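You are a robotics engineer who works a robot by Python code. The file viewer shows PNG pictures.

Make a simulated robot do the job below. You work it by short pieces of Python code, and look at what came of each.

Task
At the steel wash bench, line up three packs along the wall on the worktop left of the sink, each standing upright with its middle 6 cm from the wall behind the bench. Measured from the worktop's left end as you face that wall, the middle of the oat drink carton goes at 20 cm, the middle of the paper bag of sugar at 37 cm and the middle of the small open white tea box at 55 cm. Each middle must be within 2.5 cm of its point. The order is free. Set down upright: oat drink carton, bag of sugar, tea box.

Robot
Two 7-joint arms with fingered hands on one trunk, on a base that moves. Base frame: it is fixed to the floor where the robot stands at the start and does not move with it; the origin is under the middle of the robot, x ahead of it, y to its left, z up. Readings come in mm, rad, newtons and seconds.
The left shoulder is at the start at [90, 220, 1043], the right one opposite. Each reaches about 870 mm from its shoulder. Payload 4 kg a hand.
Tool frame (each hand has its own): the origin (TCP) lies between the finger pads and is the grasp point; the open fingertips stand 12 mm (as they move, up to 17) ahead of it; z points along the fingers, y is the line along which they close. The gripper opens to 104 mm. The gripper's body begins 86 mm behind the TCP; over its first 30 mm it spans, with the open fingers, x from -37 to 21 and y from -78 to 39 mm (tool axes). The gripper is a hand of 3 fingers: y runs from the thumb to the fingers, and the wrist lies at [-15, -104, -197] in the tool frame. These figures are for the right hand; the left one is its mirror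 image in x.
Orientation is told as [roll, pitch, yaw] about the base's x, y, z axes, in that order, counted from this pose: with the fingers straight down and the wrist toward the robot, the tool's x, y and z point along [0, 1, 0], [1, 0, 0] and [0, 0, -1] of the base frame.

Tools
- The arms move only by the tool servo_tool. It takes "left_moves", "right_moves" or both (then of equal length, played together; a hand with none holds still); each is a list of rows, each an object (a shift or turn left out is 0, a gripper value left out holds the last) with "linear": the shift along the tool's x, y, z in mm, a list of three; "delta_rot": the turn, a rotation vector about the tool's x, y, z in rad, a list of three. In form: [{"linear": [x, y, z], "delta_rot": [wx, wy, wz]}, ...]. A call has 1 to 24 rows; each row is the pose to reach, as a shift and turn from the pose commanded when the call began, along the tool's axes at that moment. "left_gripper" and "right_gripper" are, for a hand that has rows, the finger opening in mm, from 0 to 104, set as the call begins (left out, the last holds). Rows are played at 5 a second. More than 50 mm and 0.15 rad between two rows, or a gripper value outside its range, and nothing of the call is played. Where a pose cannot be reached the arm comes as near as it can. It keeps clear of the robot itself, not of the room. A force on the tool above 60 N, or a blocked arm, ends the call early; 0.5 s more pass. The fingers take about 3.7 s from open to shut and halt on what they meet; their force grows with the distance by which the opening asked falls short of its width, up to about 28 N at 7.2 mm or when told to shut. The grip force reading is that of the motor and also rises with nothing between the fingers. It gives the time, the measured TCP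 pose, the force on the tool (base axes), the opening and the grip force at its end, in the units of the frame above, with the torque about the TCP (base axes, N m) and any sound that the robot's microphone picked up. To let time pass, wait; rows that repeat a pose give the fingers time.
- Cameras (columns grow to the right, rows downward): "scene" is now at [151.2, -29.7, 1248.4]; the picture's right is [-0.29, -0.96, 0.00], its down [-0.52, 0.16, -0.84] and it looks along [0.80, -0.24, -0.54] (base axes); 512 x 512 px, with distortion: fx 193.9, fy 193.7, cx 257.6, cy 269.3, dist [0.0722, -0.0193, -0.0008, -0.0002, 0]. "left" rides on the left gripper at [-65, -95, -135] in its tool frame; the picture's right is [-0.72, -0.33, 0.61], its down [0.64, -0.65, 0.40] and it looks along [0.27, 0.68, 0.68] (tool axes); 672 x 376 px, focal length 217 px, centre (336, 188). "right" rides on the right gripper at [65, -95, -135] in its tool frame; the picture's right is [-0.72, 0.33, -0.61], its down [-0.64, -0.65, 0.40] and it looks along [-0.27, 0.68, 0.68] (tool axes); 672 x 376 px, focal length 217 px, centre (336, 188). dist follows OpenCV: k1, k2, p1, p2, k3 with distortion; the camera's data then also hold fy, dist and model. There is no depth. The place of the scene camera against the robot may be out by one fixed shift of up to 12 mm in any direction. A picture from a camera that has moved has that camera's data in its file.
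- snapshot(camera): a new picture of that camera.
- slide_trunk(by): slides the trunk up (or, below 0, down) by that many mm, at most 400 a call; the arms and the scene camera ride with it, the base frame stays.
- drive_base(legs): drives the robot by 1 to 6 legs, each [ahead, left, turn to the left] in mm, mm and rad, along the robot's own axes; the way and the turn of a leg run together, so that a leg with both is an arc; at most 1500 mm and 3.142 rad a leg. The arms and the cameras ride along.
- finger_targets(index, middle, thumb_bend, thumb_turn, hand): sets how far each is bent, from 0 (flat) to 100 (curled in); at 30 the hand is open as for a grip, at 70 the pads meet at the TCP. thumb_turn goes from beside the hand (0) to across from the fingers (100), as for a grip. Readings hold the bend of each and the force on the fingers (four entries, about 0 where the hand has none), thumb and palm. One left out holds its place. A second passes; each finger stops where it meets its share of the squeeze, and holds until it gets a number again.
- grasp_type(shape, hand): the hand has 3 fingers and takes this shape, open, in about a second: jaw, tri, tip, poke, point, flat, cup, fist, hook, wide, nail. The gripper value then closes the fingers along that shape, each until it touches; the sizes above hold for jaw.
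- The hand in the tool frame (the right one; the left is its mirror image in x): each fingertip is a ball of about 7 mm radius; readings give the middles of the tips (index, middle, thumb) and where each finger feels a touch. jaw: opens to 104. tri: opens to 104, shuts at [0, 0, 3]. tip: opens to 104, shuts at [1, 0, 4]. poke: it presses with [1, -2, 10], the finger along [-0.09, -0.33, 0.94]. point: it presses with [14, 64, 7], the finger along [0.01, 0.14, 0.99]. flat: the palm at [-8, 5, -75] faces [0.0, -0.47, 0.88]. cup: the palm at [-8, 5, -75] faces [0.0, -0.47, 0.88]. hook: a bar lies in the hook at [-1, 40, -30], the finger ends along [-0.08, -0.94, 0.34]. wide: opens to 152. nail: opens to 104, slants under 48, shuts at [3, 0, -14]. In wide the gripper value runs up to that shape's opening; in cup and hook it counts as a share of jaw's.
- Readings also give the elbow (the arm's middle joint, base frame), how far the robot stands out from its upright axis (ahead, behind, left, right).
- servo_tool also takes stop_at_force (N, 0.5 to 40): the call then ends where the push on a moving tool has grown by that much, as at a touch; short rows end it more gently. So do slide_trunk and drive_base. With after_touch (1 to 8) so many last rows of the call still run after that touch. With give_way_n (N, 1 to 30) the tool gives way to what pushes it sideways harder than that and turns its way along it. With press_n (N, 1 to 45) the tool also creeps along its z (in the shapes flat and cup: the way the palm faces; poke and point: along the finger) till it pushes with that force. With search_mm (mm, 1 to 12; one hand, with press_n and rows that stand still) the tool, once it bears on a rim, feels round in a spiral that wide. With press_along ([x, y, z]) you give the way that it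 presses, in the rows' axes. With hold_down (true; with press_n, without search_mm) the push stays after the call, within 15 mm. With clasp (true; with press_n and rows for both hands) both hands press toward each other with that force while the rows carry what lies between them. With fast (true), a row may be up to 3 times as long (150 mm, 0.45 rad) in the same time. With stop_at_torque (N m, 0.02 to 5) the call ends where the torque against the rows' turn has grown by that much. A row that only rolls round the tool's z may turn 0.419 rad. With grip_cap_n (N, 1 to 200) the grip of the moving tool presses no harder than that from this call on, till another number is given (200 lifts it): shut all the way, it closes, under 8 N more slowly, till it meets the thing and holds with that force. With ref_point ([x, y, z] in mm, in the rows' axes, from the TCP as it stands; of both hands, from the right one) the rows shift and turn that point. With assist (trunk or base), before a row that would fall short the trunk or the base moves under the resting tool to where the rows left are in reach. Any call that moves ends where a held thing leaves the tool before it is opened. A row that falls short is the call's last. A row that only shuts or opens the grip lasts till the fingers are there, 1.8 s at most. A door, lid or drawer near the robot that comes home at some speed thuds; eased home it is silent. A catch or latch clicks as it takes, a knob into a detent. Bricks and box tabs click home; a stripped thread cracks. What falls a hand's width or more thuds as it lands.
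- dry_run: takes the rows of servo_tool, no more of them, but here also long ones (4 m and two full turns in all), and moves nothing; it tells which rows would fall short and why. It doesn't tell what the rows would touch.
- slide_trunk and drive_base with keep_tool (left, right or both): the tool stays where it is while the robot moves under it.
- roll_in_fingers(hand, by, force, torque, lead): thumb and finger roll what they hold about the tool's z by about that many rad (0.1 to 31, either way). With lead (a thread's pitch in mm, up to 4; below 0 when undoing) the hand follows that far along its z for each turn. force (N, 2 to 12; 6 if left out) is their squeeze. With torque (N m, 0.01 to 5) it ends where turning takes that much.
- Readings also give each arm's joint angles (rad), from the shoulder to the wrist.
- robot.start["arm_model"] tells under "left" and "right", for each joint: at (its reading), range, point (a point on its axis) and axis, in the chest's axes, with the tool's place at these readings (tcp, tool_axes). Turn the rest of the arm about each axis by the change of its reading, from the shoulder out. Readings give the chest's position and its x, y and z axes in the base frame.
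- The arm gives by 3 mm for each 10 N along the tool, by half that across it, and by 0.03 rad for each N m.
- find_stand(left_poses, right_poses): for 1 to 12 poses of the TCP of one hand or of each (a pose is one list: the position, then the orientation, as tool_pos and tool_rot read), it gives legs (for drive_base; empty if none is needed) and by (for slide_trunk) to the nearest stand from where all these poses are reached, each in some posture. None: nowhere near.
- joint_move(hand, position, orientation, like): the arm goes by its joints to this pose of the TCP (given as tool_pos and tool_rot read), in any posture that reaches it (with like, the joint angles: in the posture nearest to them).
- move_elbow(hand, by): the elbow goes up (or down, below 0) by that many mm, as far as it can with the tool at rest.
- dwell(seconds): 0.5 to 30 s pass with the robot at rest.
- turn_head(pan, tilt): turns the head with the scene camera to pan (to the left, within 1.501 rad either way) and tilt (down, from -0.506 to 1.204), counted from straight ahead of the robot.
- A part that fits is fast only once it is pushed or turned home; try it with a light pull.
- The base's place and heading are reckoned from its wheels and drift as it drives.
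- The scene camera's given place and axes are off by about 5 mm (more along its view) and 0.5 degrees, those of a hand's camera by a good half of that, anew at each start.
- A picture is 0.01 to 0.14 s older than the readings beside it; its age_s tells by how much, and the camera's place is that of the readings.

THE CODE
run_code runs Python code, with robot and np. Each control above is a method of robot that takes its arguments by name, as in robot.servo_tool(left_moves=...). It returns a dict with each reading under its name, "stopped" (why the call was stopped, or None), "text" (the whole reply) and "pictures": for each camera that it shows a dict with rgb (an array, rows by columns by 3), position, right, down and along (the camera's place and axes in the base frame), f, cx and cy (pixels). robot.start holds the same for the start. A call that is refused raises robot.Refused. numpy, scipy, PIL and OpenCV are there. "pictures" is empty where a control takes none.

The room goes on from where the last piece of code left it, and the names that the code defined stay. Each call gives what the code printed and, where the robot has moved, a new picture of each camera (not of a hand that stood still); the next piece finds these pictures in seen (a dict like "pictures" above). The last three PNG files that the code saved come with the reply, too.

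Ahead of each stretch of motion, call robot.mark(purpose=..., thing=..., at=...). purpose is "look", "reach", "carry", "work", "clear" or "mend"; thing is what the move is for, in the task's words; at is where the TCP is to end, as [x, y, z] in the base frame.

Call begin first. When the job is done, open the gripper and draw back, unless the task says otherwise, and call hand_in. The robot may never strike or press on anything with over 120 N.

Request:
begin()

```text
The code runs in /workdir/runs/start0.
t: 0.0
left_tool_pos: [518.1, 235.2, 1142.3]
left_tool_rot: [0.001, 0.001, 0.0]
left_wrist_force: [-0.2, -0.5, -0.2]
left_moment: [0.01, -0.02, -0.01]
left_finger_gap: 103.8
left_finger_force: 0.1
left_shape: jaw
left_bend: [30.0, 30.0, 30.0, 97.0]
left_finger forces: [0.1, 0.0, 0.1, 0.1, 0.1, 0.1]
left_fingertips: [[-5.7, 58.2, 3.2], [11.4, 59.2, 3.6], [-0.8, -58.9, 1.9]]
left_joint angles: [1.415, 1.14, -0.372, 1.822, 1.347, -2.012, 0.82]
left_elbow: [312.5, 441.3, 1104.5]
right_tool_pos: [569.6, -221.8, 1149.4]
right_tool_rot: [-0.001, 0.001, 0.001]
right_wrist_force: [0.1, -0.2, -0.6]
right_moment: [0.02, 0.03, -0.03]
right_finger_gap: 103.4
right_finger_force: 0.1
right_shape: jaw
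right_bend: [30.0, 30.0, 30.0, 97.0]
right_finger forces: [0.1, 0.0, 0.0, 0.0, 0.0, 0.0]
right_fingertips: [[6.1, 58.3, 3.0], [-11.2, 59.2, 3.7], [-0.1, -58.8, 2.2]]
right_joint angles: [1.463, 0.995, -0.393, 1.637, 1.178, -2.014, 0.705]
right_elbow: [345.7, -404.7, 1102.8]
trunk travel left (down, up): [-441.0, 499.0]
robot x, y, heading: [1.6, 2.2, 0.001]
stands out: [646.0, 343.0, 524.0, 488.0]
chest position: [3.1, 0.4, 1024.4]
chest axes: [[1.0, 0.0, -0.0027], [0.0, 1.0, -0.0001], [0.0027, 0.0001, 1.0]]
head pan, tilt: [-0.295, 0.572]
at 0 s; pictures: scene, right, left
```

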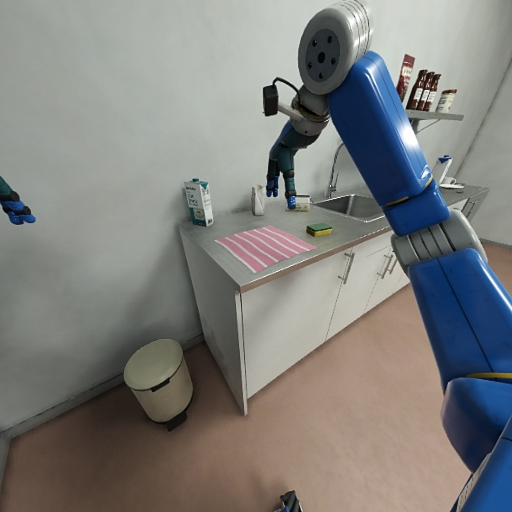

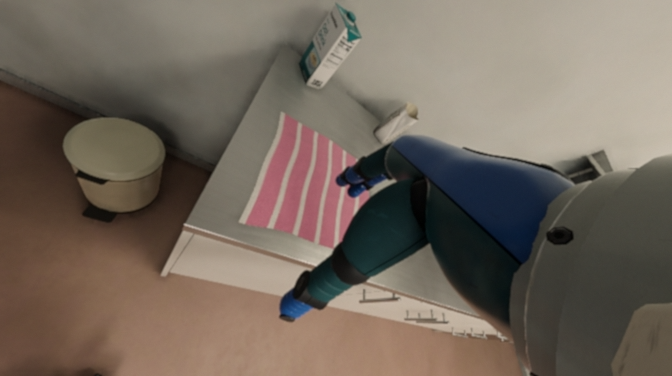

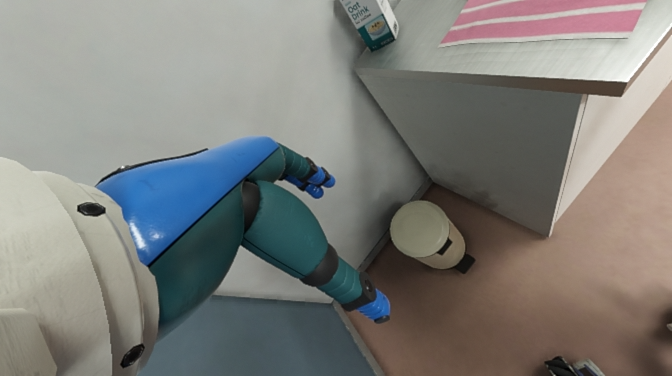

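```python
from PIL import Image
import cv2, os
S=robot.start
print(S.keys())
for k,p in S['pictures'].items():
    print(k,{a:b for a,b in p.items() if a!='rgb'})
    Image.fromarray(p['rgb']).save(f'st_{k}.png')
print(S['arm_model'])
def crop(p,box,s,name):
    im=Image.fromarray(p['rgb']).crop(box); im=im.resize((im.width*s,im.height*s),Image.BICUBIC); im.save(name)
crop(S['pictures']['scene'],(160,140,400,320),5,'a.png')
crop(S['pictures']['right'],(160,0,480,260),4,'b.png')
crop(S['pictures']['left'],(320,0,672,250),3,'c.png')
print(os.getcwd())
```

```text
dict_keys(['stopped', 'text', 't', 'left_tool_pos', 'left_tool_rot', 'left_wrist_force', 'left_moment', 'left_finger_gap', 'left_finger_force', 'left_shape', 'left_bend', 'left_finger forces', 'left_fingertips', 'left_joint angles', 'left_elbow', 'right_tool_pos', 'right_tool_rot', 'right_wrist_force', 'right_moment', 'right_finger_gap', 'right_finger_force', 'right_shape', 'right_bend', 'right_finger forces', 'right_fingertips', 'right_joint angles', 'right_elbow', 'trunk travel left (down, up)', 'robot x, y, heading', 'stands out', 'chest position', 'chest axes', 'head pan, tilt', 'pictures', 'arm_model'])
scene {'position': array([ 151.2,  -29.7, 1248.4]), 'right': array([-2.913e-01, -9.566e-01,  9.000e-04]), 'down': array([-0.5209,  0.1578, -0.8389]), 'along': array([ 0.8024, -0.2449, -0.5443]), 'f': 193.9, 'cx': 257.6, 'cy': 269.3, 'fy': 193.7, 'dist': array([ 0.0722, -0.0193, -0.0008, -0.0002,  0.    ]), 'model': 'radial', 'age_s': 0.017}
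right {'position': array([ 474.5, -158.2, 1284.3]), 'right': array([ 0.3262, -0.72  ,  0.6125]), 'down': array([-0.6531, -0.6401, -0.4044]), 'along': array([ 0.6833, -0.2681, -0.6791]), 'f': 216.8, 'cx': 336.0, 'cy': 188.0, 'age_s': 0.036}
left {'position': array([ 423.8,  169.1, 1278.1]), 'right': array([-0.3258, -0.7199, -0.6128]), 'down': array([-0.6537,  0.6398, -0.4041]), 'along': array([ 0.683 ,  0.269 , -0.6791]), 'f': 216.8, 'cx': 336.0, 'cy': 188.0, 'age_s': 0.032}
{'left': {'at': [1.41494, 1.14005, -0.37176, 1.823, 1.34687, -2.01271, 0.81978], 'range': [[-1.15192, 2.96706], [-0.40143, 2.56563], [-2.56563, 2.56563], [0.03491, 2.51327], [-2.86234, 2.86234], [-2.00713, 2.00713], [-3.00197, 3.00197]], 'point': [[67.2, 154.9, 1.1], [87.6, 219.7, 17.8], [150.9, 290.9, 29.6], [310.8, 442.4, 80.2], [356.8, 392.6, 162.6], [407.3, 248.8, 317.9], [440.6, 248.8, 274.1]], 'axis': [[0.0008, -0.9553, -0.2956], [0.1527, -0.2921, 0.9441], [-0.659, -0.742, -0.1229], [0.6307, -0.4561, -0.6278], [-0.2324, 0.6609, -0.7136], [-0.5819, -0.6824, -0.4425], [-0.6051, -0.0003, 0.7962]], 'slides': [False, False, False, False, False, False, False], 'tcp': [512.6, 233.8, 121.1], 'tool_axes': [[-0.0002, 1.0, 0.0002], [1.0, 0.0002, 0.0041], [0.0041, 0.0002, -1.0]]}, 'right': {'at': [1.46259, 0.99397, -0.392, 1.63747, 1.17845, -2.01341, 0.70476], 'range': [[-1.15192, 2.96706], [-0.40143, 2.56563], [-2.56563, 2.56563], [0.03491, 2.51327], [-2.86234, 2.86234], [-2.00713, 2.00713], [-3.00197, 3.00197]], 'point': [[67.2, -155.1, 1.0], [87.7, -219.7, 18.7], [161.1, -280.7, 29.4], [342.4, -406.7, 77.5], [395.5, -364.7, 159.9], [458.4, -237.4, 324.8], [491.7, -237.4, 281.0]], 'axis': [[-0.0008, -0.9554, 0.2954], [-0.1054, -0.2937, -0.9501], [0.7639, -0.6356, 0.1118], [-0.5481, -0.5476, 0.6322], [0.289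, 0.5854, 0.7575], [0.5157, -0.7618, 0.392], [0.6051, 0.0, -0.7962]], 'slides': [False, False, False, False, False, False, False], 'tcp': [563.7, -222.3, 127.9], 'tool_axes': [[0.0001, 1.0, 0.0001], [1.0, -0.0001, 0.0041], [0.0041, 0.0001, -1.0]]}}
/workdir/runs/start0
at 0 s; pictures: a.png, b.png, c.png
```

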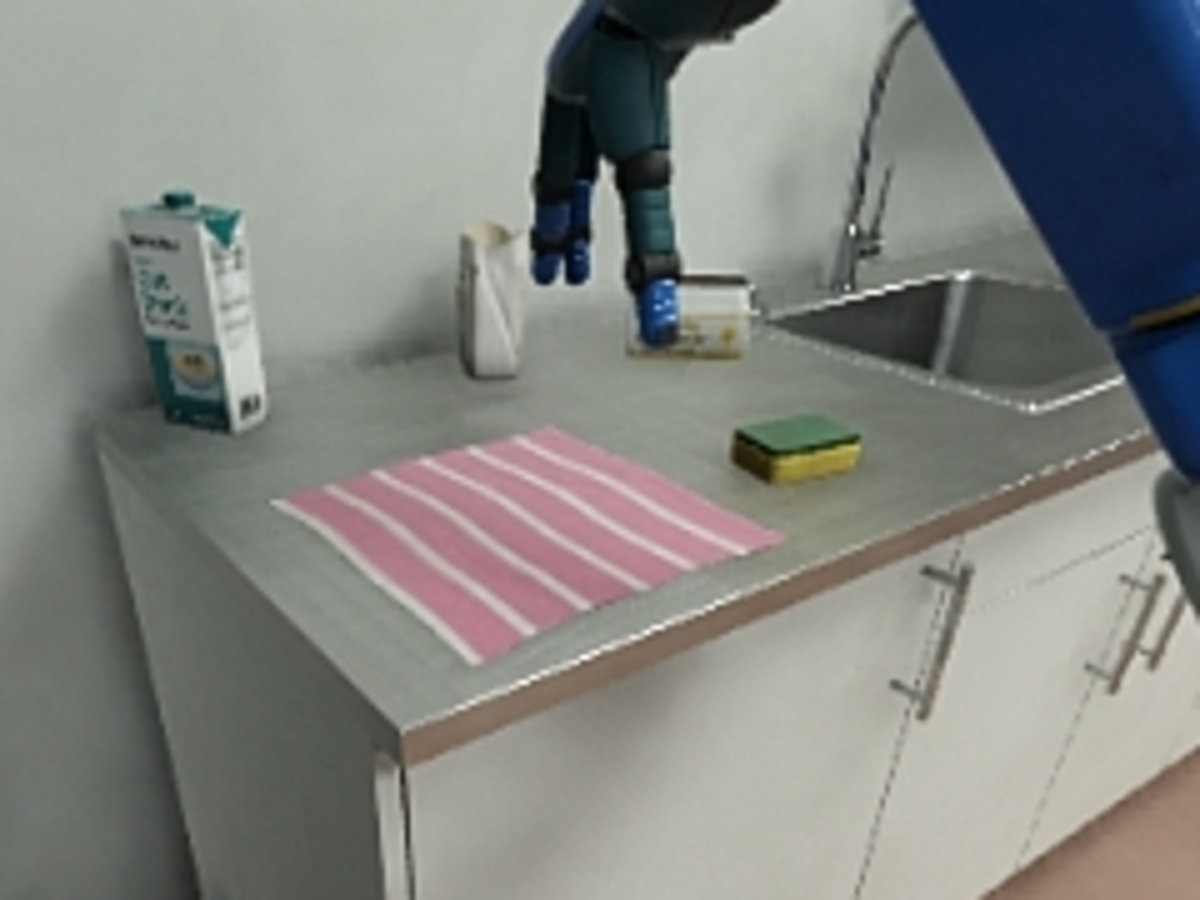

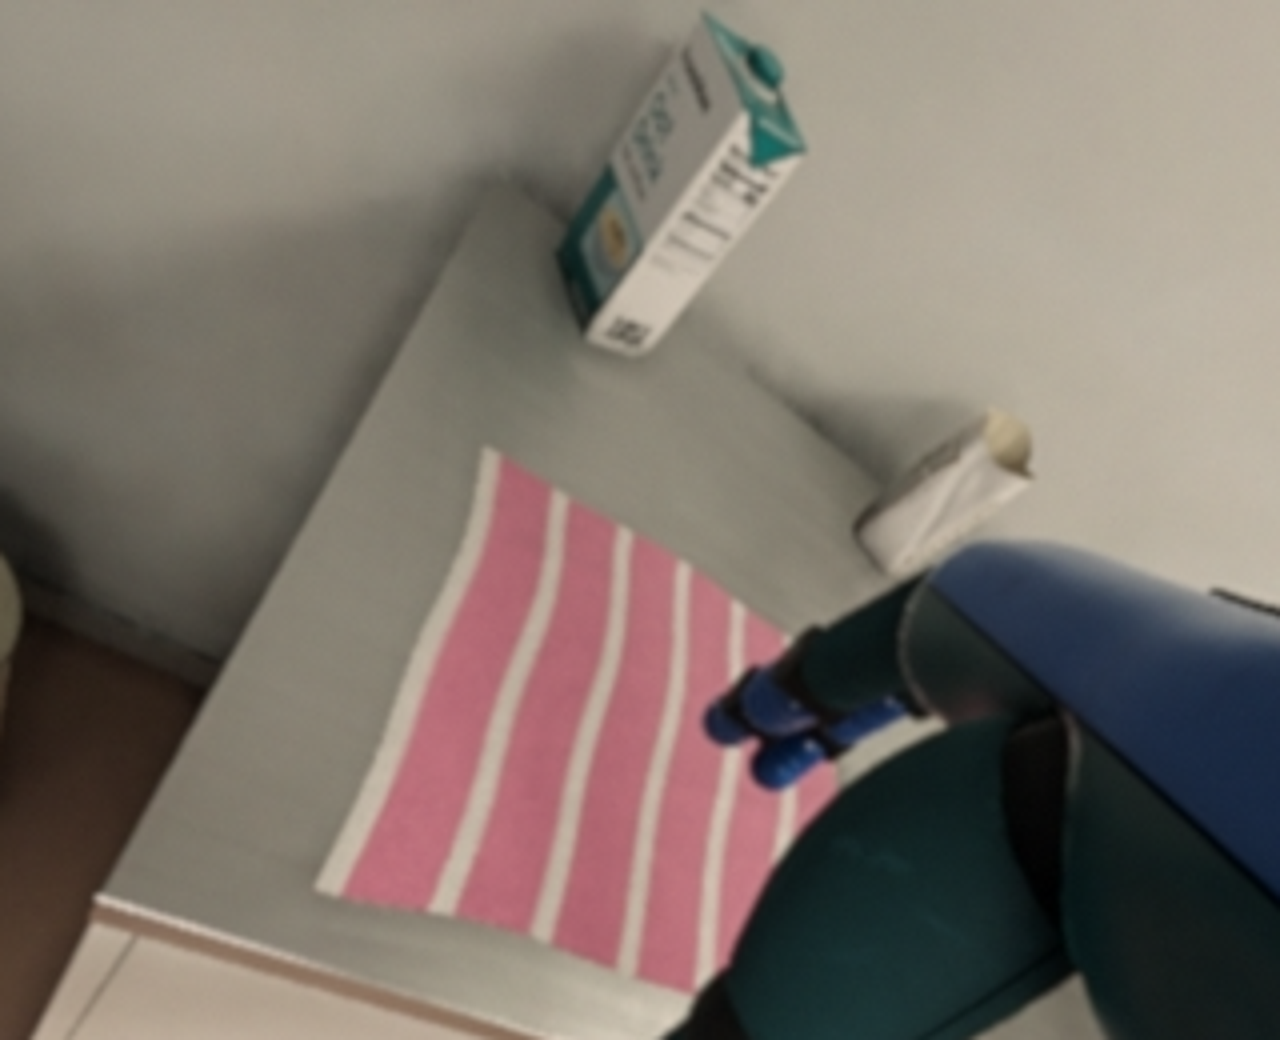

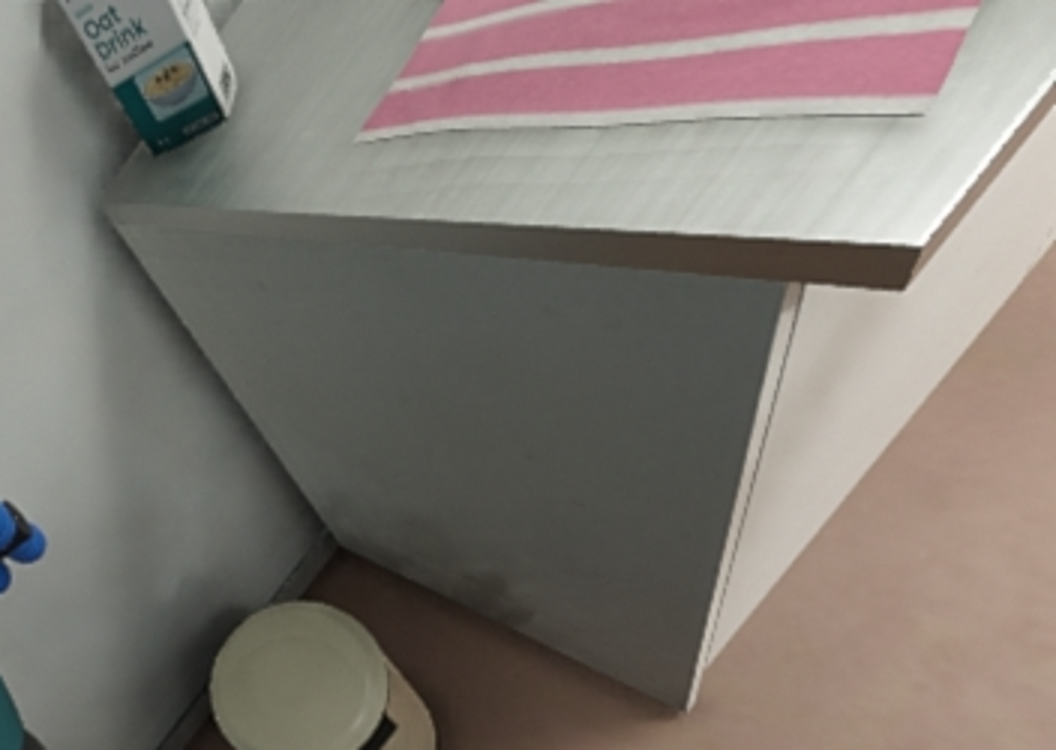

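```python
np.set_printoptions(precision=3,suppress=True,linewidth=160)
def ray(p,uv):
    u,v=uv
    if 'dist' in p and p['dist'] is not None:
        K=np.array([[p['f'],0,p['cx']],[0,p.get('fy',p['f']),p['cy']],[0,0,1]])
        x,y=cv2.undistortPointsIter(np.array([[[u,v]]],float),K,np.array(p['dist'],float),None,None,(cv2.TERM_CRITERIA_COUNT|cv2.TERM_CRITERIA_EPS,100,1e-9))[0,0]
    else:
        x=(u-p['cx'])/p['f']; y=(v-p['cy'])/p['f']
    d=x*np.array(p['right'])+y*np.array(p['down'])+np.array(p['along'])
    return np.array(p['position'],float),d/np.linalg.norm(d)
def proj(p,X):
    X=np.atleast_2d(X)-p['position']
    z=X@p['along']; x=X@p['right']/z; y=X@p['down']/z
    if 'dist' in p and p['dist'] is not None:
        k1,k2,p1,p2,k3=p['dist']; r2=x*x+y*y; g=1+k1*r2+k2*r2**2+k3*r2**3
        x,y=x*g+2*p1*x*y+p2*(r2+2*x*x), y*g+p1*(r2+2*y*y)+2*p2*x*y
    return np.stack([p['cx']+p['f']*x,p['cy']+p.get('fy',p['f'])*y],-1)
def tri(obs):
    A=np.zeros((3,3));b=np.zeros(3)
    for p,uv in obs:
        o,d=ray(p,uv);M=np.eye(3)-np.outer(d,d);A+=M;b+=M@o
    X=np.linalg.solve(A,b)
    return X,[np.round(proj(p,X)[0]-uv,1) for p,uv in obs]
def onz(p,uv,z):
    o,d=ray(p,uv);return o+d*(z-o[2])/d[2]
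P0=S['pictures'];sc,ri,le=P0['scene'],P0['right'],P0['left']
a=lambda x,y:(sc,(160+x/5,140+y/5)); b=lambda x,y:(ri,(160+x/4,y/4)); c=lambda x,y:(le,(320+x/3,y/3))
for n,o in dict(FL=[a(402,731),b(99,899),c(921,246)],BL=[a(94,420),b(500,172),c(104,203)],
  cloth1=[a(270,501),b(485,446),c(355,141)],cloth2=[a(474,665),b(316,888),c(923,114)],
  cart_b1=[a(168,424),b(557,257),c(155,154)],cart_b2=[a(235,434),b(587,342),c(227,120)],cart_b3=[a(267,416),b(642,355)],
  cart_t1=[a(121,211),b(705,12)],cart_t2=[a(201,220),b(747,112)],cart_t3=[a(243,210),b(805,149)],
  sug_b1=[a(470,378),b(857,535)],sug_b2=[a(517,377),b(893,577)]).items():
    print(n,*tri(o))
```

```text
FL [ 584.563 -115.22   907.553] [array([ 1.5, -0.6]), array([-2. , -0.8]), array([-2.4,  1.6])]
BL [1172.932   64.603  907.044] [array([ 1. , -0.9]), array([-1.7,  1.4]), array([-1.4,  0.5])]
cloth1 [920.444 -80.288 910.471] [array([ 1.4, -0.9]), array([-1.5, -0.1]), array([-1.4,  1.5])]
cloth2 [ 634.043 -172.394  909.725] [array([ 1.4, -0.5]), array([-1.7, -0.7]), array([-2.2,  1.3])]
cart_b1 [1161.717   -5.293  902.283] [array([ 1.2, -1.3]), array([-1. ,  0.2]), array([-0.5,  2.1])]
cart_b2 [1105.177  -67.036  902.566] [array([ 1.4, -0.7]), array([-1.3, -0.4]), array([-0.9,  1.2])]
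cart_b3 [1189.644  -99.97   884.374] [array([0.3, 0.2]), array([-0.1, -0.5])]
cart_t1 [1218.872    7.871 1083.924] [array([-0.1, -0.1]), array([-0.1,  0.3])]
cart_t2 [1149.843  -61.576 1084.438] [array([0.1, 0.1]), array([-0. , -0.2])]
cart_t3 [1186.482 -101.961 1086.258] [array([-0., -0.]), array([-0. ,  0.1])]
sug_b1 [1244.567 -349.61   886.59 ] [array([1.4, 0.2]), array([-1.1, -1.9])]
sug_b2 [1240.323 -405.865  884.774] [array([1.3, 0. ]), array([-1.1, -1.6])]
at 0 s; pictures: none, as the robot has not moved
```

```python
for z in (900,905,910):
    print(z)
    for nm,f,pts in (('sc',a,[(402,731),(94,420),(1150,431)]),('ri',b,[(99,899),(500,172),(560,1035)]),('le',c,[(921,246),(104,203),(1056,82)])):
        Q=[onz(*f(*q),z) for q in pts]
        d1=Q[1]-Q[0];d2=Q[2]-Q[0]
        print(nm,Q[0],Q[1],np.linalg.norm(d1).round(),np.degrees(np.arctan2(d1[1],d1[0])).round(2),(np.degrees(np.arctan2(d2[1],d2[0]))+90).round(2))
th=np.radians(17.3);O=np.array([1173,65,905.])
def bench(X,O=O,th=th):
    d=X-O;return np.array([d[0]*np.sin(th)-d[1]*np.cos(th), -(d[0]*np.cos(th)+d[1]*np.sin(th)), d[2]])
for n,q in dict(BL=(94,420),FL=(402,731),c1=(168,424),c2=(235,434),c3=(267,416),s1=(470,378),s2=(517,377),s0=(460,362),t1=(628,357),t2=(744,359),sp1=(731,462),sp2=(772,485),sp3=(858,467),sinkBL=(755,322),sinkFL=(1035,413),cl3=(551,427),cl4=(786,541),tap=(843,290)).items():
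    X=onz(*a(*q),905);print(n,X,bench(X))
crop(sc,(270,180,330,220),16,'a.png');crop(sc,(240,175,280,225),16,'b.png');crop(sc,(0,0,512,512),2,'c.png')
```

```text
900
sc [ 592.86  -112.286  900.   ] [1180.924   71.121  900.   ] 616.0 17.32 17.56
ri [ 587.347 -117.086  900.   ] [1199.952   70.819  900.   ] 641.0 17.05 18.01
le [ 587.706 -123.771  900.   ] [1181.967   58.777  900.   ] 622.0 17.08 16.5
905
sc [ 586.522 -111.101  905.   ] [1166.147   69.674  905.   ] 607.0 17.32 17.56
ri [ 585.879 -117.621  905.   ] [1190.513   67.84   905.   ] 632.0 17.05 18.01
le [ 585.539 -119.898  905.   ] [1171.941   60.236  905.   ] 613.0 17.08 16.5
910
sc [ 580.183 -109.916  910.   ] [1151.369   68.227  910.   ] 598.0 17.32 17.56
ri [ 584.411 -118.156  910.   ] [1181.075   64.86   910.   ] 624.0 17.05 18.01
le [ 583.371 -116.025  910.   ] [1161.915   61.694  910.   ] 605.0 17.08 16.5
BL [1166.147   69.674  905.   ] [-6.5    5.154  0.   ]
FL [ 586.522 -111.101  905.   ] [ -6.27  612.314   0.   ]
c1 [1136.08    0.77  905.  ] [50.345 54.35   0.   ]
c2 [1091.114  -59.762  905.   ] [ 94.767 115.283   0.   ]
c3 [1133.564  -94.941  905.   ] [140.978  85.215   0.   ]
s1 [1194.416 -326.596  905.   ] [380.249  96.004   0.   ]
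s2 [1182.529 -378.32   905.   ] [426.098 122.735   0.   ]
s0 [1254.852 -331.78   905.   ] [403.171  39.843   0.   ]
t1 [1214.701 -527.975  905.   ] [578.551 136.522   0.   ]
t2 [1164.806 -653.497  905.   ] [683.556 221.487   0.   ]
sp1 [ 889.213 -486.589  905.   ] [442.244 434.978   0.   ]
sp2 [ 832.241 -494.83   905.   ] [433.171 491.823   0.   ]
sp3 [ 844.081 -587.68   905.   ] [525.341 508.129   0.   ]
sinkBL [1304.088 -747.087  905.   ] [814.332 116.337   0.   ]
sinkFL [ 908.833 -831.944  905.   ] [777.811 518.945   0.   ]
cl3 [1022.944 -360.966  905.   ] [362.073 269.939   0.   ]
cl4 [ 734.255 -449.189  905.   ] [360.456 571.804   0.   ]
tap [1414.585 -951.142  905.   ] [1042.014   71.519    0.   ]
at 0 s; pictures: a.png, b.png, c.png
```

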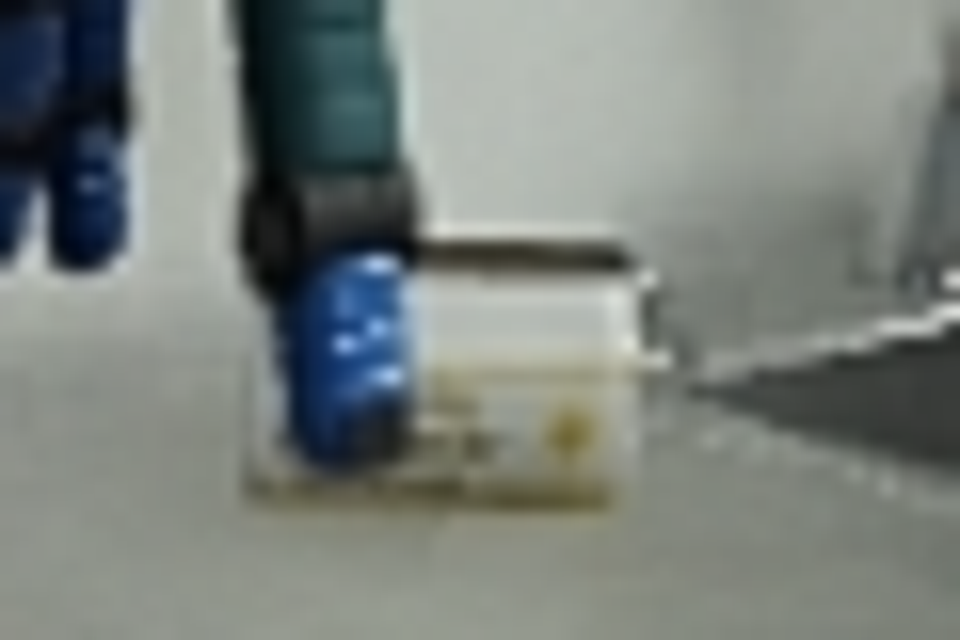

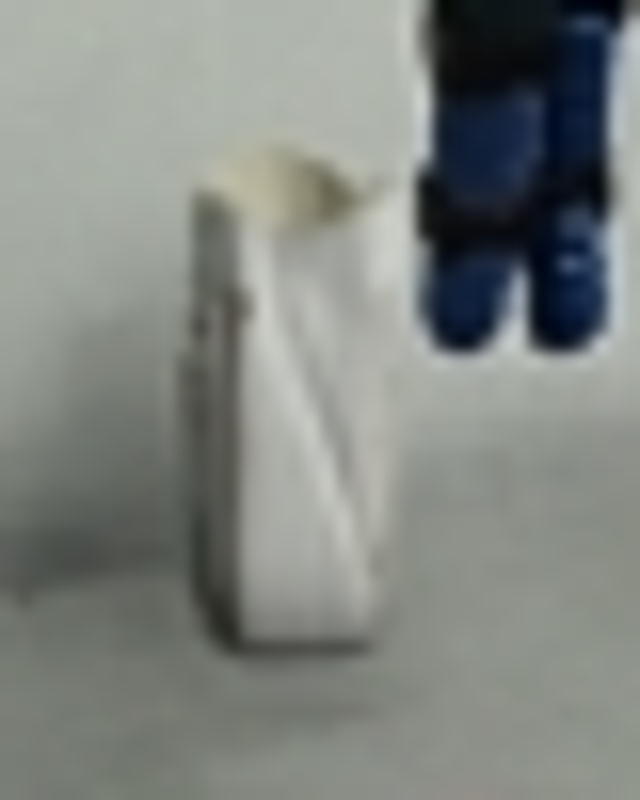

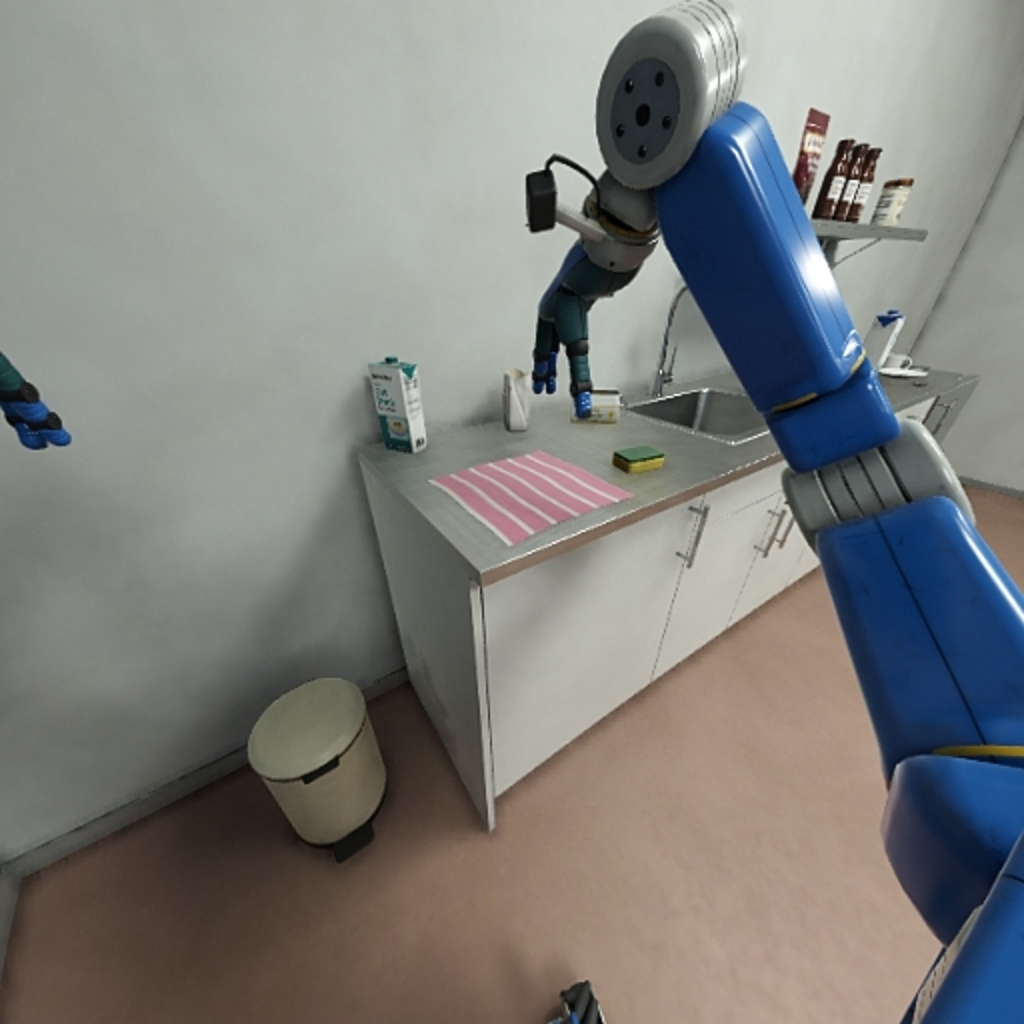

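```python
crop(le,(512,276,672,376),6,'a.png');crop(sc,(240,462,340,512),8,'b.png');crop(ri,(0,316,160,376),6,'c.png')
for z in (0,80,160,240):
    print(z,onz(sc,(292,491),z),onz(le,(560,356),z),onz(le,(667,322),z),onz(ri,(88,369),z))
from scipy.spatial.transform import Rotation as Rot
AM=S['arm_model']
def fk(h,q):
    m=AM[h];R=np.eye(3);t=np.zeros(3);pts=[]
    for i in range(7):
        p=np.array(m['point'][i]);ax=np.array(m['axis'][i]);ax=ax/np.linalg.norm(ax)
        pts.append(R@p+t)
        Ri=Rot.from_rotvec(ax*(q[i]-m['at'][i])).as_matrix()
        t=R@(p-Ri@p)+t;R=R@Ri
    return R@np.array(m['tcp'])+t,R@np.array(m['tool_axes']).T,np.array(pts)
for h in AM:
    print(fk(h,AM[h]['at']))
    print(fk(h,[1.57,0,0,0.035,0,0,0]))
    print(fk(h,[0,0,0,0.035,0,0,0]))
```

```text
0 [ 313.55  -231.292    0.   ] [297.847 185.596   0.   ] [ 274.047 -128.863    0.   ] [ 298.686 -142.409    0.   ]
80 [ 303.146 -218.373   80.   ] [305.731 184.563  80.   ] [ 283.421 -110.213   80.   ] [ 309.638 -143.393   80.   ]
160 [ 292.743 -205.455  160.   ] [313.615 183.531 160.   ] [292.794 -91.562 160.   ] [ 320.59  -144.376  160.   ]
240 [ 282.339 -192.537  240.   ] [321.499 182.498 240.   ] [302.168 -72.912 240.   ] [ 331.541 -145.36   240.   ]
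(array([512.6, 233.8, 121.1]), array([[-0.   ,  1.   ,  0.004],
       [ 1.   ,  0.   ,  0.   ],
       [ 0.   ,  0.004, -1.   ]]), array([[ 67.2, 154.9,   1.1],
       [ 87.6, 219.7,  17.8],
       [150.9, 290.9,  29.6],
       [310.8, 442.4,  80.2],
       [356.8, 392.6, 162.6],
       [407.3, 248.8, 317.9],
       [440.6, 248.8, 274.1]]))
(array([907.463, -33.451, -72.742]), array([[ 0.295,  0.547,  0.784],
       [ 0.913, -0.404, -0.062],
       [ 0.283,  0.733, -0.618]]), array([[ 67.2  , 154.9  ,   1.1  ],
       [ 87.849, 218.755,  20.854],
       [179.568, 191.631,  12.637],
       [393.584, 119.603,  22.112],
       [492.426,  98.251, -11.949],
       [700.203,  34.627, -23.235],
       [752.742,  18.54 , -26.09 ]]))
(array([  53.166,  209.842, -861.312]), array([[-0.   ,  0.821, -0.571],
       [ 1.   ,  0.   ,  0.   ],
       [ 0.   , -0.571, -0.821]]), array([[  67.2  ,  154.9  ,    1.1  ],
       [  67.159,  224.858,    1.076],
       [  67.422,  224.819,  -94.921],
       [  97.989,  224.861, -318.855],
       [  71.865,  224.878, -422.312],
       [  80.108,  224.876, -639.749],
       [  82.19 ,  224.877, -694.731]]))
(array([ 563.7, -222.3,  127.9]), array([[ 0.   ,  1.   ,  0.004],
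       [ 1.   , -0.   ,  0.   ],
       [ 0.   ,  0.004, -1.   ]]), array([[  67.2, -155.1,    1. ],
       [  87.7, -219.7,   18.7],
       [ 161.1, -280.7,   29.4],
       [ 342.4, -406.7,   77.5],
       [ 395.5, -364.7,  159.9],
       [ 458.4, -237.4,  324.8],
       [ 491.7, -237.4,  281. ]]))
(array([907.473,  33.216, -72.547]), array([[-0.295,  0.546,  0.784],
       [ 0.913,  0.404,  0.062],
       [-0.283,  0.734, -0.618]]), array([[  67.2  , -155.1  ,    1.   ],
       [  87.814, -219.046,   20.817],
       [ 179.567, -191.903,   12.585],
       [ 393.527, -119.876,   22.196],
       [ 492.319,  -98.503,  -11.816],
       [ 700.142,  -34.961,  -23.035],
       [ 752.682,  -18.875,  -25.878]]))
(array([  53.393, -209.973, -861.397]), array([[ 0.   ,  0.821, -0.571],
       [ 1.   ,  0.   ,  0.   ],
       [ 0.   , -0.571, -0.821]]), array([[  67.2  , -155.1  ,    1.   ],
       [  67.207, -225.148,    1.025],
       [  67.455, -225.077,  -95.012],
       [  98.137, -225.086, -318.882],
       [  72.06 , -225.066, -422.29 ],
       [  80.327, -225.122, -639.742],
       [  82.418, -225.114, -694.724]]))
at 0 s; pictures: a.png, b.png, c.png
```

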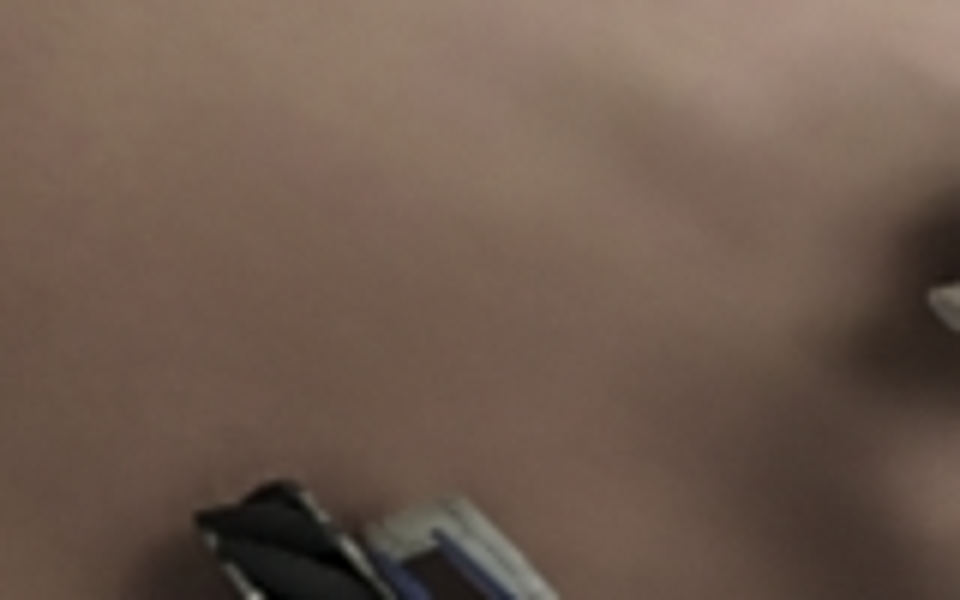

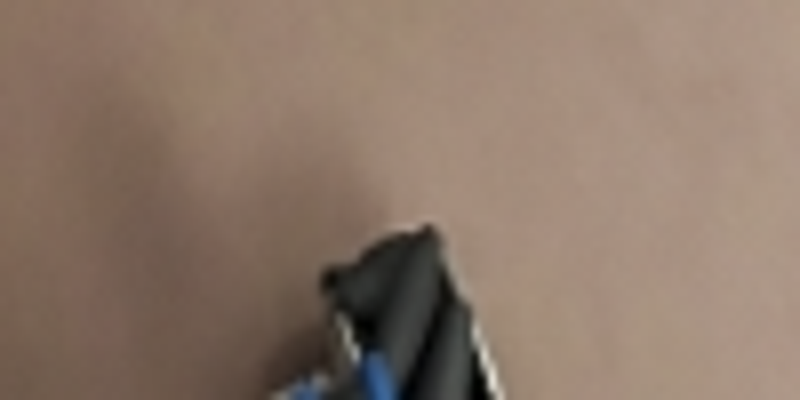

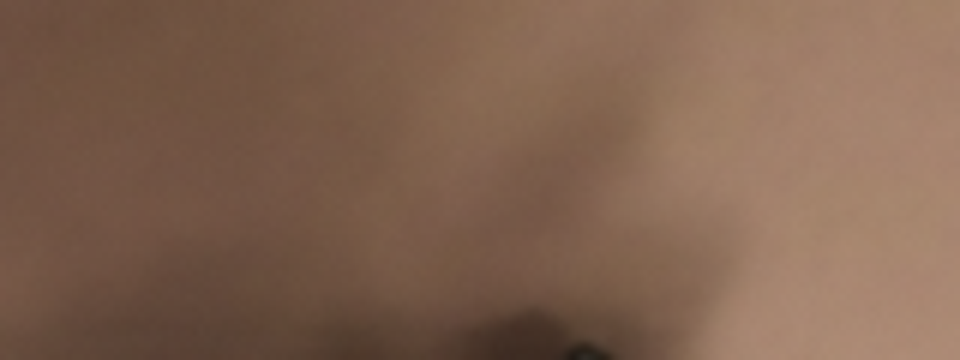

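```python
print('panel foot',bench(onz(sc,(246,415),0)),bench(onz(le,(320+688/3,712/3),0)))
X,e=tri([a(390,760),c(803,285)]);print('panel top',bench(X),e)
from scipy.optimize import least_squares
def Rtool(h,yaw,pitch,roll=0):
    # fingers point along heading yaw (deg, left +), pitched down; closing line horizontal
    y_,p_=np.radians([yaw,pitch])
    z=np.array([np.cos(y_)*np.cos(p_),np.sin(y_)*np.cos(p_),-np.sin(p_)])
    y=np.array([-np.sin(y_),np.cos(y_),0])*(1 if h=='left' else -1)
    R=np.stack([np.cross(y,z),y,z],1)
    return R@Rot.from_rotvec([0,0,np.radians(roll)]).as_matrix()
def ik(h,p,R,q0=None,w=0.5):
    m=AM[h];rg=np.array(m['range']);q0=np.clip(np.array(m['at'] if q0 is None else q0,float),rg[:,0]+.02,rg[:,1]-.02)
    def f(q):
        t,Rq,_=fk(h,q)
        return np.r_[t-p,300*Rot.from_matrix(Rq@R.T).as_rotvec(),w*(q-q0)]
    s=least_squares(f,q0,bounds=(rg[:,0]+.01,rg[:,1]-.01))
    return s.x,np.linalg.norm(s.fun[:3]),np.linalg.norm(s.fun[3:6])/300
for ub in (380,430,480):
  wb=945;zc=1024+100
  print('stand',ub)
  for n,h,u,w,z,yaw,pit in [('carton g','left',96,70,130,-54,15),('carton p','left',200,60,130,0,15),('sugar g','left',425,80,75,-30,20),('sugar p','left',370,60,75,-20,20),('sugar p0','left',370,60,75,0,20),
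     ('tea g','right',650,155,45,51,30),('tea p','right',550,60,45,85,30),('tea wide g','right',650,155,45,-39,25),('tea wide p','right',550,60,45,0,25),('tea wide gL','left',650,155,45,-39,25),('tea wide pL','left',550,60,45,0,25)]:
    p=np.array([wb-w-2,ub-u,905+z-zc]);q,e1,e2=ik(h,p,Rtool(h,yaw,pit))
    print(' ',n,q.round(2),round(e1,1),round(e2,3),'elbow',(fk(h,q)[2][3]+[0,0,zc]).round())
```

```text
panel foot [   4.399  574.695 -905.   ] [  -2.164  575.87  -905.   ]
panel top [  3.832 581.335 -41.292] [array([ 0.9, -1.5]), array([-1. ,  3.7])]
stand 380
  carton g [ 0.99  0.6  -0.15  0.79  1.24 -0.54  0.77] 0.0 0.0 elbow [ 358.  350. 1023.]
  carton p [ 1.34  0.34 -1.02  0.69 -0.09 -1.24  2.92] 0.0 0.0 elbow [ 404.  224. 1083.]
  sugar g [ 1.32  0.09 -0.95  0.65 -0.13 -0.9   2.74] 0.0 0.0 elbow [ 390.  153. 1056.]
  sugar p [ 1.41  0.06 -1.11  0.42 -0.01 -0.92  2.86] 0.0 0.0 elbow [ 390.  132. 1079.]
  sugar p0 [ 1.52 -0.28  1.35  0.19 -2.41 -0.98  2.9 ] 35.2 0.067 elbow [ 371.   77. 1092.]
  tea g [ 0.64  0.54 -0.04  1.35  0.63 -0.82  1.17] 0.0 0.0 elbow [ 291. -363.  931.]
  tea p [ 1.33  0.49 -1.17  0.19  2.62 -0.76 -0.15] 36.5 0.077 elbow [ 401. -271. 1090.]
  tea wide g [ 1.36  0.05 -0.24  0.19 -0.75 -1.6   2.99] 5.5 0.013 elbow [ 395. -147. 1081.]
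  tea wide p [ 1.38  0.15 -1.1   0.33  0.06 -1.08  2.86] 0.0 0.0 elbow [ 397. -164. 1075.]
  tea wide gL [ 1.59 -0.36 -1.55  0.19  0.47 -0.78  2.84] 32.1 0.04 elbow [ 322.    7. 1085.]
  tea wide pL [ 1.48 -0.39  0.24  0.18 -1.26 -1.11  2.84] 109.9 0.217 elbow [ 340.   27. 1092.]
stand 430
  carton g [ 1.04  0.63 -0.07  0.62  1.42 -0.6   0.5 ] 0.0 0.0 elbow [ 363.  356. 1044.]
  carton p [ 1.27  0.44 -0.94  0.8  -0.13 -1.21  2.87] 0.0 0.0 elbow [ 398.  263. 1072.]
  sugar g [ 1.19  0.21 -0.83  0.86 -0.18 -0.93  2.63] 0.0 0.0 elbow [ 389.  203. 1030.]
  sugar p [ 1.28  0.22 -0.94  0.7  -0.13 -0.99  2.77] 0.0 0.0 elbow [ 396.  196. 1054.]
  sugar p0 [ 1.5  -0.04 -1.39  0.19  0.28 -1.11  2.99] 19.7 0.037 elbow [ 379.   95. 1090.]
  tea g [ 0.66  0.47 -0.09  1.4   0.5  -0.85  1.29] 0.0 0.0 elbow [ 297. -342.  924.]
  tea p [ 1.36  0.42 -1.19  0.19  2.62 -0.71 -0.11] 32.4 0.066 elbow [ 404. -249. 1090.]
  tea wide g [ 1.38 -0.06  0.18  0.18 -1.18 -1.61  2.99] 13.9 0.034 elbow [ 389. -125. 1083.]
  tea wide p [ 1.47  0.04 -1.51  0.19  0.45 -1.05  2.92] 9.5 0.017 elbow [ 387. -121. 1082.]
  tea wide gL [ 1.55 -0.32 -1.45  0.19  0.37 -0.77  2.81] 4.0 0.005 elbow [ 332.   19. 1082.]
  tea wide pL [ 1.5  -0.39  0.84  0.18 -1.85 -1.05  2.83] 88.5 0.174 elbow [ 349.   40. 1090.]
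stand 480
  carton g [ 1.24  0.68 -0.18  0.18  1.84 -0.66  0.07] 2.1 0.004 elbow [ 380.  349. 1106.]
  carton p [ 1.21  0.52 -0.86  0.85 -0.15 -1.15  2.82] 0.0 0.0 elbow [ 390.  295. 1064.]
  sugar g [ 1.09  0.3  -0.71  0.99 -0.2  -0.91  2.52] 0.0 0.0 elbow [ 380.  239. 1009.]
  sugar p [ 1.18  0.33 -0.83  0.84 -0.17 -0.98  2.68] 0.0 0.0 elbow [ 391.  239. 1035.]
  sugar p0 [ 1.49  0.02 -1.47  0.19  0.35 -1.07  2.99] 6.1 0.011 elbow [ 387.  115. 1089.]
  tea g [ 0.68  0.41 -0.16  1.43  0.37 -0.87  1.4 ] 0.0 0.0 elbow [ 305. -321.  921.]
  tea p [ 1.37  0.35 -1.16  0.19  2.54 -0.65 -0.06] 30.8 0.06 elbow [ 405. -225. 1090.]
  tea wide g [ 1.41 -0.18  0.67  0.2  -1.66 -1.61  2.99] 24.5 0.061 elbow [ 381. -103. 1082.]
  tea wide p [ 1.46 -0.21  1.23  0.19 -2.22 -0.95  2.8 ] 22.5 0.041 elbow [ 380. -101. 1083.]
  tea wide gL [ 1.3  -0.05 -1.    0.75 -0.1  -1.    2.66] 0.0 0.0 elbow [ 373.  112. 1041.]
  tea wide pL [ 1.54 -0.37  1.44  0.19 -2.43 -1.    2.85] 68.7 0.134 elbow [ 358.   54. 1088.]
at 0 s; pictures: none, as the robot has not moved
```

```python
robot.mark(purpose="look",thing="floor in front of the steel wash bench",at=[570,-222,1149])
r=robot.turn_head(pan=-1.3,tilt=0.95)
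print(r['text'])
```

```text
t: 1.7
left_tool_pos: [518.3, 235.0, 1142.5]
left_tool_rot: [0.001, 0.001, 0.0]
left_wrist_force: [-0.2, -0.7, 0.3]
left_moment: [-0.03, -0.04, 0.0]
left_finger_gap: 103.8
left_finger_force: 0.1
left_shape: jaw
left_bend: [30.0, 30.0, 30.0, 97.0]
left_finger forces: [0.0, 0.1, 0.1, 0.1, 0.1, 0.0]
left_fingertips: [[-5.7, 58.2, 3.2], [11.4, 59.2, 3.6], [-0.8, -58.9, 1.9]]
left_joint angles: [1.415, 1.14, -0.372, 1.82, 1.347, -2.014, 0.819]
left_elbow: [311.5, 444.4, 1103.8]
right_tool_pos: [569.9, -221.8, 1149.5]
right_tool_rot: [-0.001, 0.001, 0.001]
right_wrist_force: [0.5, 0.2, 0.7]
right_moment: [0.02, 0.0, -0.01]
right_finger_gap: 103.4
right_finger_force: 0.0
right_shape: jaw
right_bend: [30.0, 30.0, 30.0, 97.0]
right_finger forces: [0.0, 0.0, 0.0, 0.0, 0.0, 0.0]
right_fingertips: [[6.1, 58.3, 3.0], [-11.2, 59.2, 3.7], [-0.1, -58.8, 2.2]]
right_joint angles: [1.464, 0.993, -0.393, 1.635, 1.178, -2.014, 0.703]
right_elbow: [345.2, -405.6, 1100.6]
trunk travel left (down, up): [-441.0, 499.0]
robot x, y, heading: [1.6, 2.2, 0.001]
stands out: [646.0, 343.0, 523.0, 488.0]
chest position: [3.1, 0.4, 1024.4]
chest axes: [[1.0, 0.0, -0.0027], [0.0, 1.0, -0.0001], [0.0027, 0.0001, 1.0]]
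head pan, tilt: [-1.3, 0.949]
at 2 s; pictures: scene
```

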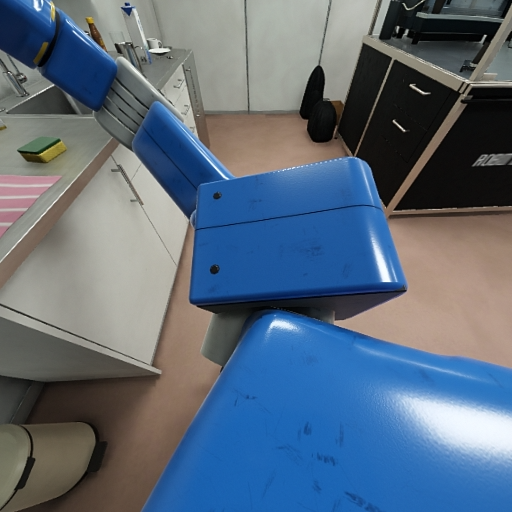

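```python
s1=seen['scene']
for q in [(388,217),(511,212),(337,138),(230,176),(350,157),(190,300),(408,290),(162,372),(180,440)]:
    X=onz(s1,q,0);print(q,X,bench(X))
for q in [(445,380),(440,430),(470,470),(450,511),(420,320),(410,285),(400,511)]:
    X=onz(sc,q,0);print(q,X,bench(X))
```

```text
(388, 217) [ -693.313 -1806.5       0.   ] [1231.841 2338.419 -905.   ]
(511, 212) [-1732.006 -2141.722     0.   ] [1243.016 3429.809 -905.   ]
(337, 138) [ -161.447 -3382.15      0.   ] [2894.372 2299.173 -905.   ]
(230, 176) [  956.942 -2091.593     0.   ] [1994.78  847.6  -905.  ]
(350, 157) [ -344.638 -2879.031     0.   ] [2359.538 2324.462 -905.   ]
(190, 300) [ 679.903 -541.11     0.   ] [ 432.055  651.031 -905.   ]
(408, 290) [ -748.573 -1024.469     0.   ] [ 468.755 2158.623 -905.   ]
(162, 372) [ 621.258 -110.364    0.   ] [   3.356  578.93  -905.   ]
(180, 440) [388.644 109.327   0.   ] [-275.569  735.691 -905.   ]
(445, 380) [  467.908 -1324.295     0.   ] [1116.768 1086.336 -905.   ]
(440, 430) [  293.289 -1038.126     0.   ] [ 791.617 1167.956 -905.   ]
(470, 470) [  146.84  -1016.252     0.   ] [ 727.183 1301.274 -905.   ]
(450, 511) [  83.899 -807.325    0.   ] [ 508.991 1299.238 -905.   ]
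(420, 320) [  873.273 -1641.898     0.   ] [1540.548  793.756 -905.   ]
(410, 285) [ 1257.228 -1993.254     0.   ] [1990.187  531.655 -905.   ]
(400, 511) [ 143.572 -617.865    0.   ] [ 345.846 1185.925 -905.   ]
at 2 s; pictures: none, as the robot has not moved
```

```python
def world(u,w,z=0,O_=None,th_=None):
    O_=O if O_ is None else O_; t=th if th_ is None else th_
    return O_+np.array([u*np.sin(t)-w*np.cos(t),-u*np.cos(t)-w*np.sin(t),z])
def leg_to(cur,xy,hd):
    d=np.array(xy[:2])-np.array(cur[:2]);c_,s_=np.cos(cur[2]),np.sin(cur[2]);d=np.array([c_*d[0]+s_*d[1],-s_*d[0]+c_*d[1]])
    t=hd-cur[2]
    V=np.eye(2) if abs(t)<1e-6 else np.array([[np.sin(t),-(1-np.cos(t))],[1-np.cos(t),np.sin(t)]])/t
    v=np.linalg.solve(V,d);return [float(v[0]),float(v[1]),float(t)]
leg=leg_to(r['robot x, y, heading'],world(420,940),th);print(leg)
robot.mark(purpose="reach",thing="oat drink carton",at=world(185,424,237).round().tolist())
robot.turn_head(pan=0.0,tilt=0.5)
r=robot.drive_base(legs=[leg])
print(r['text'])
```

```text
[302.18380953230456, -673.376438252748, 0.30094196059501904]
t: 8.0
left_tool_pos: [814.6, -224.8, 1143.9]
left_tool_rot: [0.0, 0.002, 0.314]
left_wrist_force: [-0.2, -0.1, 0.1]
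left_moment: [0.03, 0.01, -0.03]
left_finger_gap: 103.8
left_finger_force: 0.0
left_shape: jaw
left_bend: [30.0, 30.0, 30.0, 97.0]
left_finger forces: [0.0, 0.0, 0.1, 0.1, 0.0, 0.0]
left_fingertips: [[-5.7, 58.2, 3.2], [11.4, 59.2, 3.6], [-0.8, -58.9, 1.9]]
left_joint angles: [1.417, 1.14, -0.374, 1.82, 1.347, -2.014, 0.82]
left_elbow: [556.6, -90.6, 1107.0]
right_tool_pos: [1004.1, -643.9, 1149.6]
right_tool_rot: [0.001, 0.003, 0.314]
right_wrist_force: [0.1, 0.0, 0.2]
right_moment: [-0.01, -0.01, -0.03]
right_finger_gap: 103.4
right_finger_force: 0.0
right_shape: jaw
right_bend: [30.0, 30.0, 30.0, 97.0]
right_finger forces: [0.0, 0.1, 0.0, 0.0, 0.1, 0.0]
right_fingertips: [[6.1, 58.3, 3.0], [-11.2, 59.2, 3.7], [-0.1, -58.8, 2.2]]
right_joint angles: [1.464, 0.993, -0.393, 1.635, 1.178, -2.014, 0.703]
right_elbow: [847.6, -889.0, 1100.5]
trunk travel left (down, up): [-441.0, 499.0]
robot x, y, heading: [395.6, -607.7, 0.315]
stands out: [646.0, 344.0, 523.0, 488.0]
chest position: [395.3, -606.7, 1025.0]
chest axes: [[0.9513, 0.3084, -0.0027], [-0.3084, 0.9513, 0.0002], [0.0027, 0.0006, 1.0]]
head pan, tilt: [0.0, 0.501]
at 8 s; pictures: scene, right, left
```

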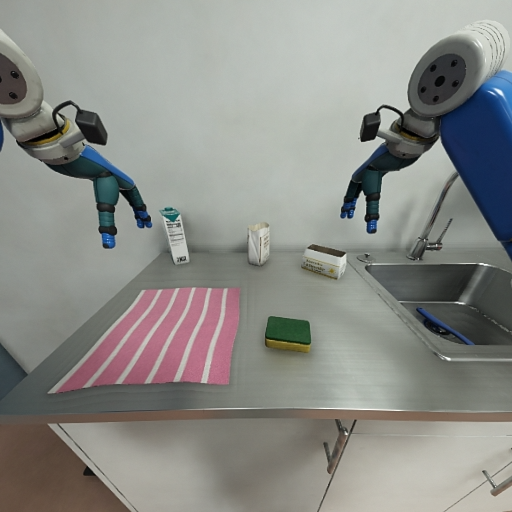

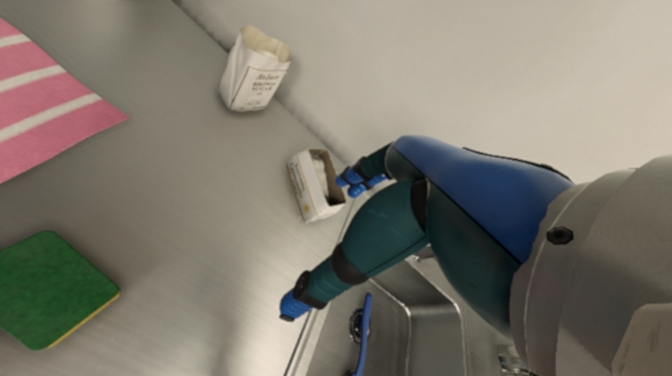

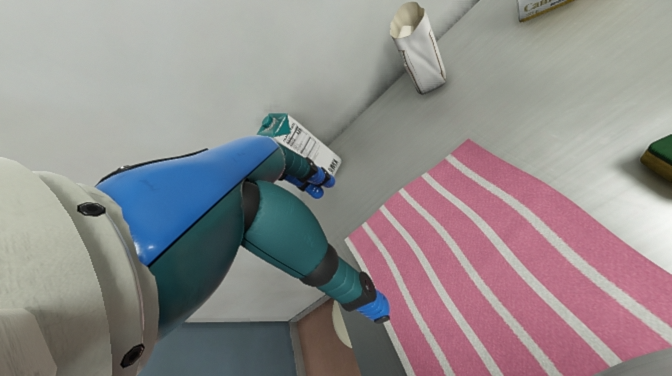

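```python
def snap(cam,n=4):
    ps=[robot.snapshot(camera=cam)['pictures'][cam] for _ in range(n)]
    p=dict(ps[-1]);p['rgb']=np.mean([q['rgb'].astype(float) for q in ps],0).round().astype(np.uint8);return p
P1={k:snap(k) for k in ('scene','left','right')}
for k,p in P1.items(): print(k,{a_:b_ for a_,b_ in p.items() if a_!='rgb'})
crop(P1['scene'],(140,190,380,310),6,'a.png');crop(P1['right'],(200,10,380,240),5,'b.png');crop(P1['left'],(240,0,600,260),4,'c.png')
```

```text
scene {'position': array([ 543.7, -560.2, 1255.9]), 'right': array([ 0.308, -0.951, -0.   ]), 'down': array([-0.459, -0.148, -0.876]), 'along': array([ 0.833,  0.27 , -0.482]), 'f': 193.9, 'cx': 257.6, 'cy': 269.3, 'fy': 193.7, 'dist': array([ 0.072, -0.019, -0.001, -0.   ,  0.   ]), 'model': 'radial', 'age_s': 0.017}
left {'position': array([ 743.8, -317.2, 1278.6]), 'right': array([-0.089, -0.786, -0.612]), 'down': array([-0.82 ,  0.407, -0.403]), 'along': array([ 0.565,  0.466, -0.681]), 'f': 216.8, 'cx': 336.0, 'cy': 188.0, 'age_s': 0.032}
right {'position': array([ 893.8, -611.9, 1284. ]), 'right': array([ 0.533, -0.584,  0.612]), 'down': array([-0.424, -0.811, -0.404]), 'along': array([ 0.732, -0.044, -0.68 ]), 'f': 216.8, 'cx': 336.0, 'cy': 188.0, 'age_s': 0.036}
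at 8 s; pictures: a.png, b.png, c.png
```

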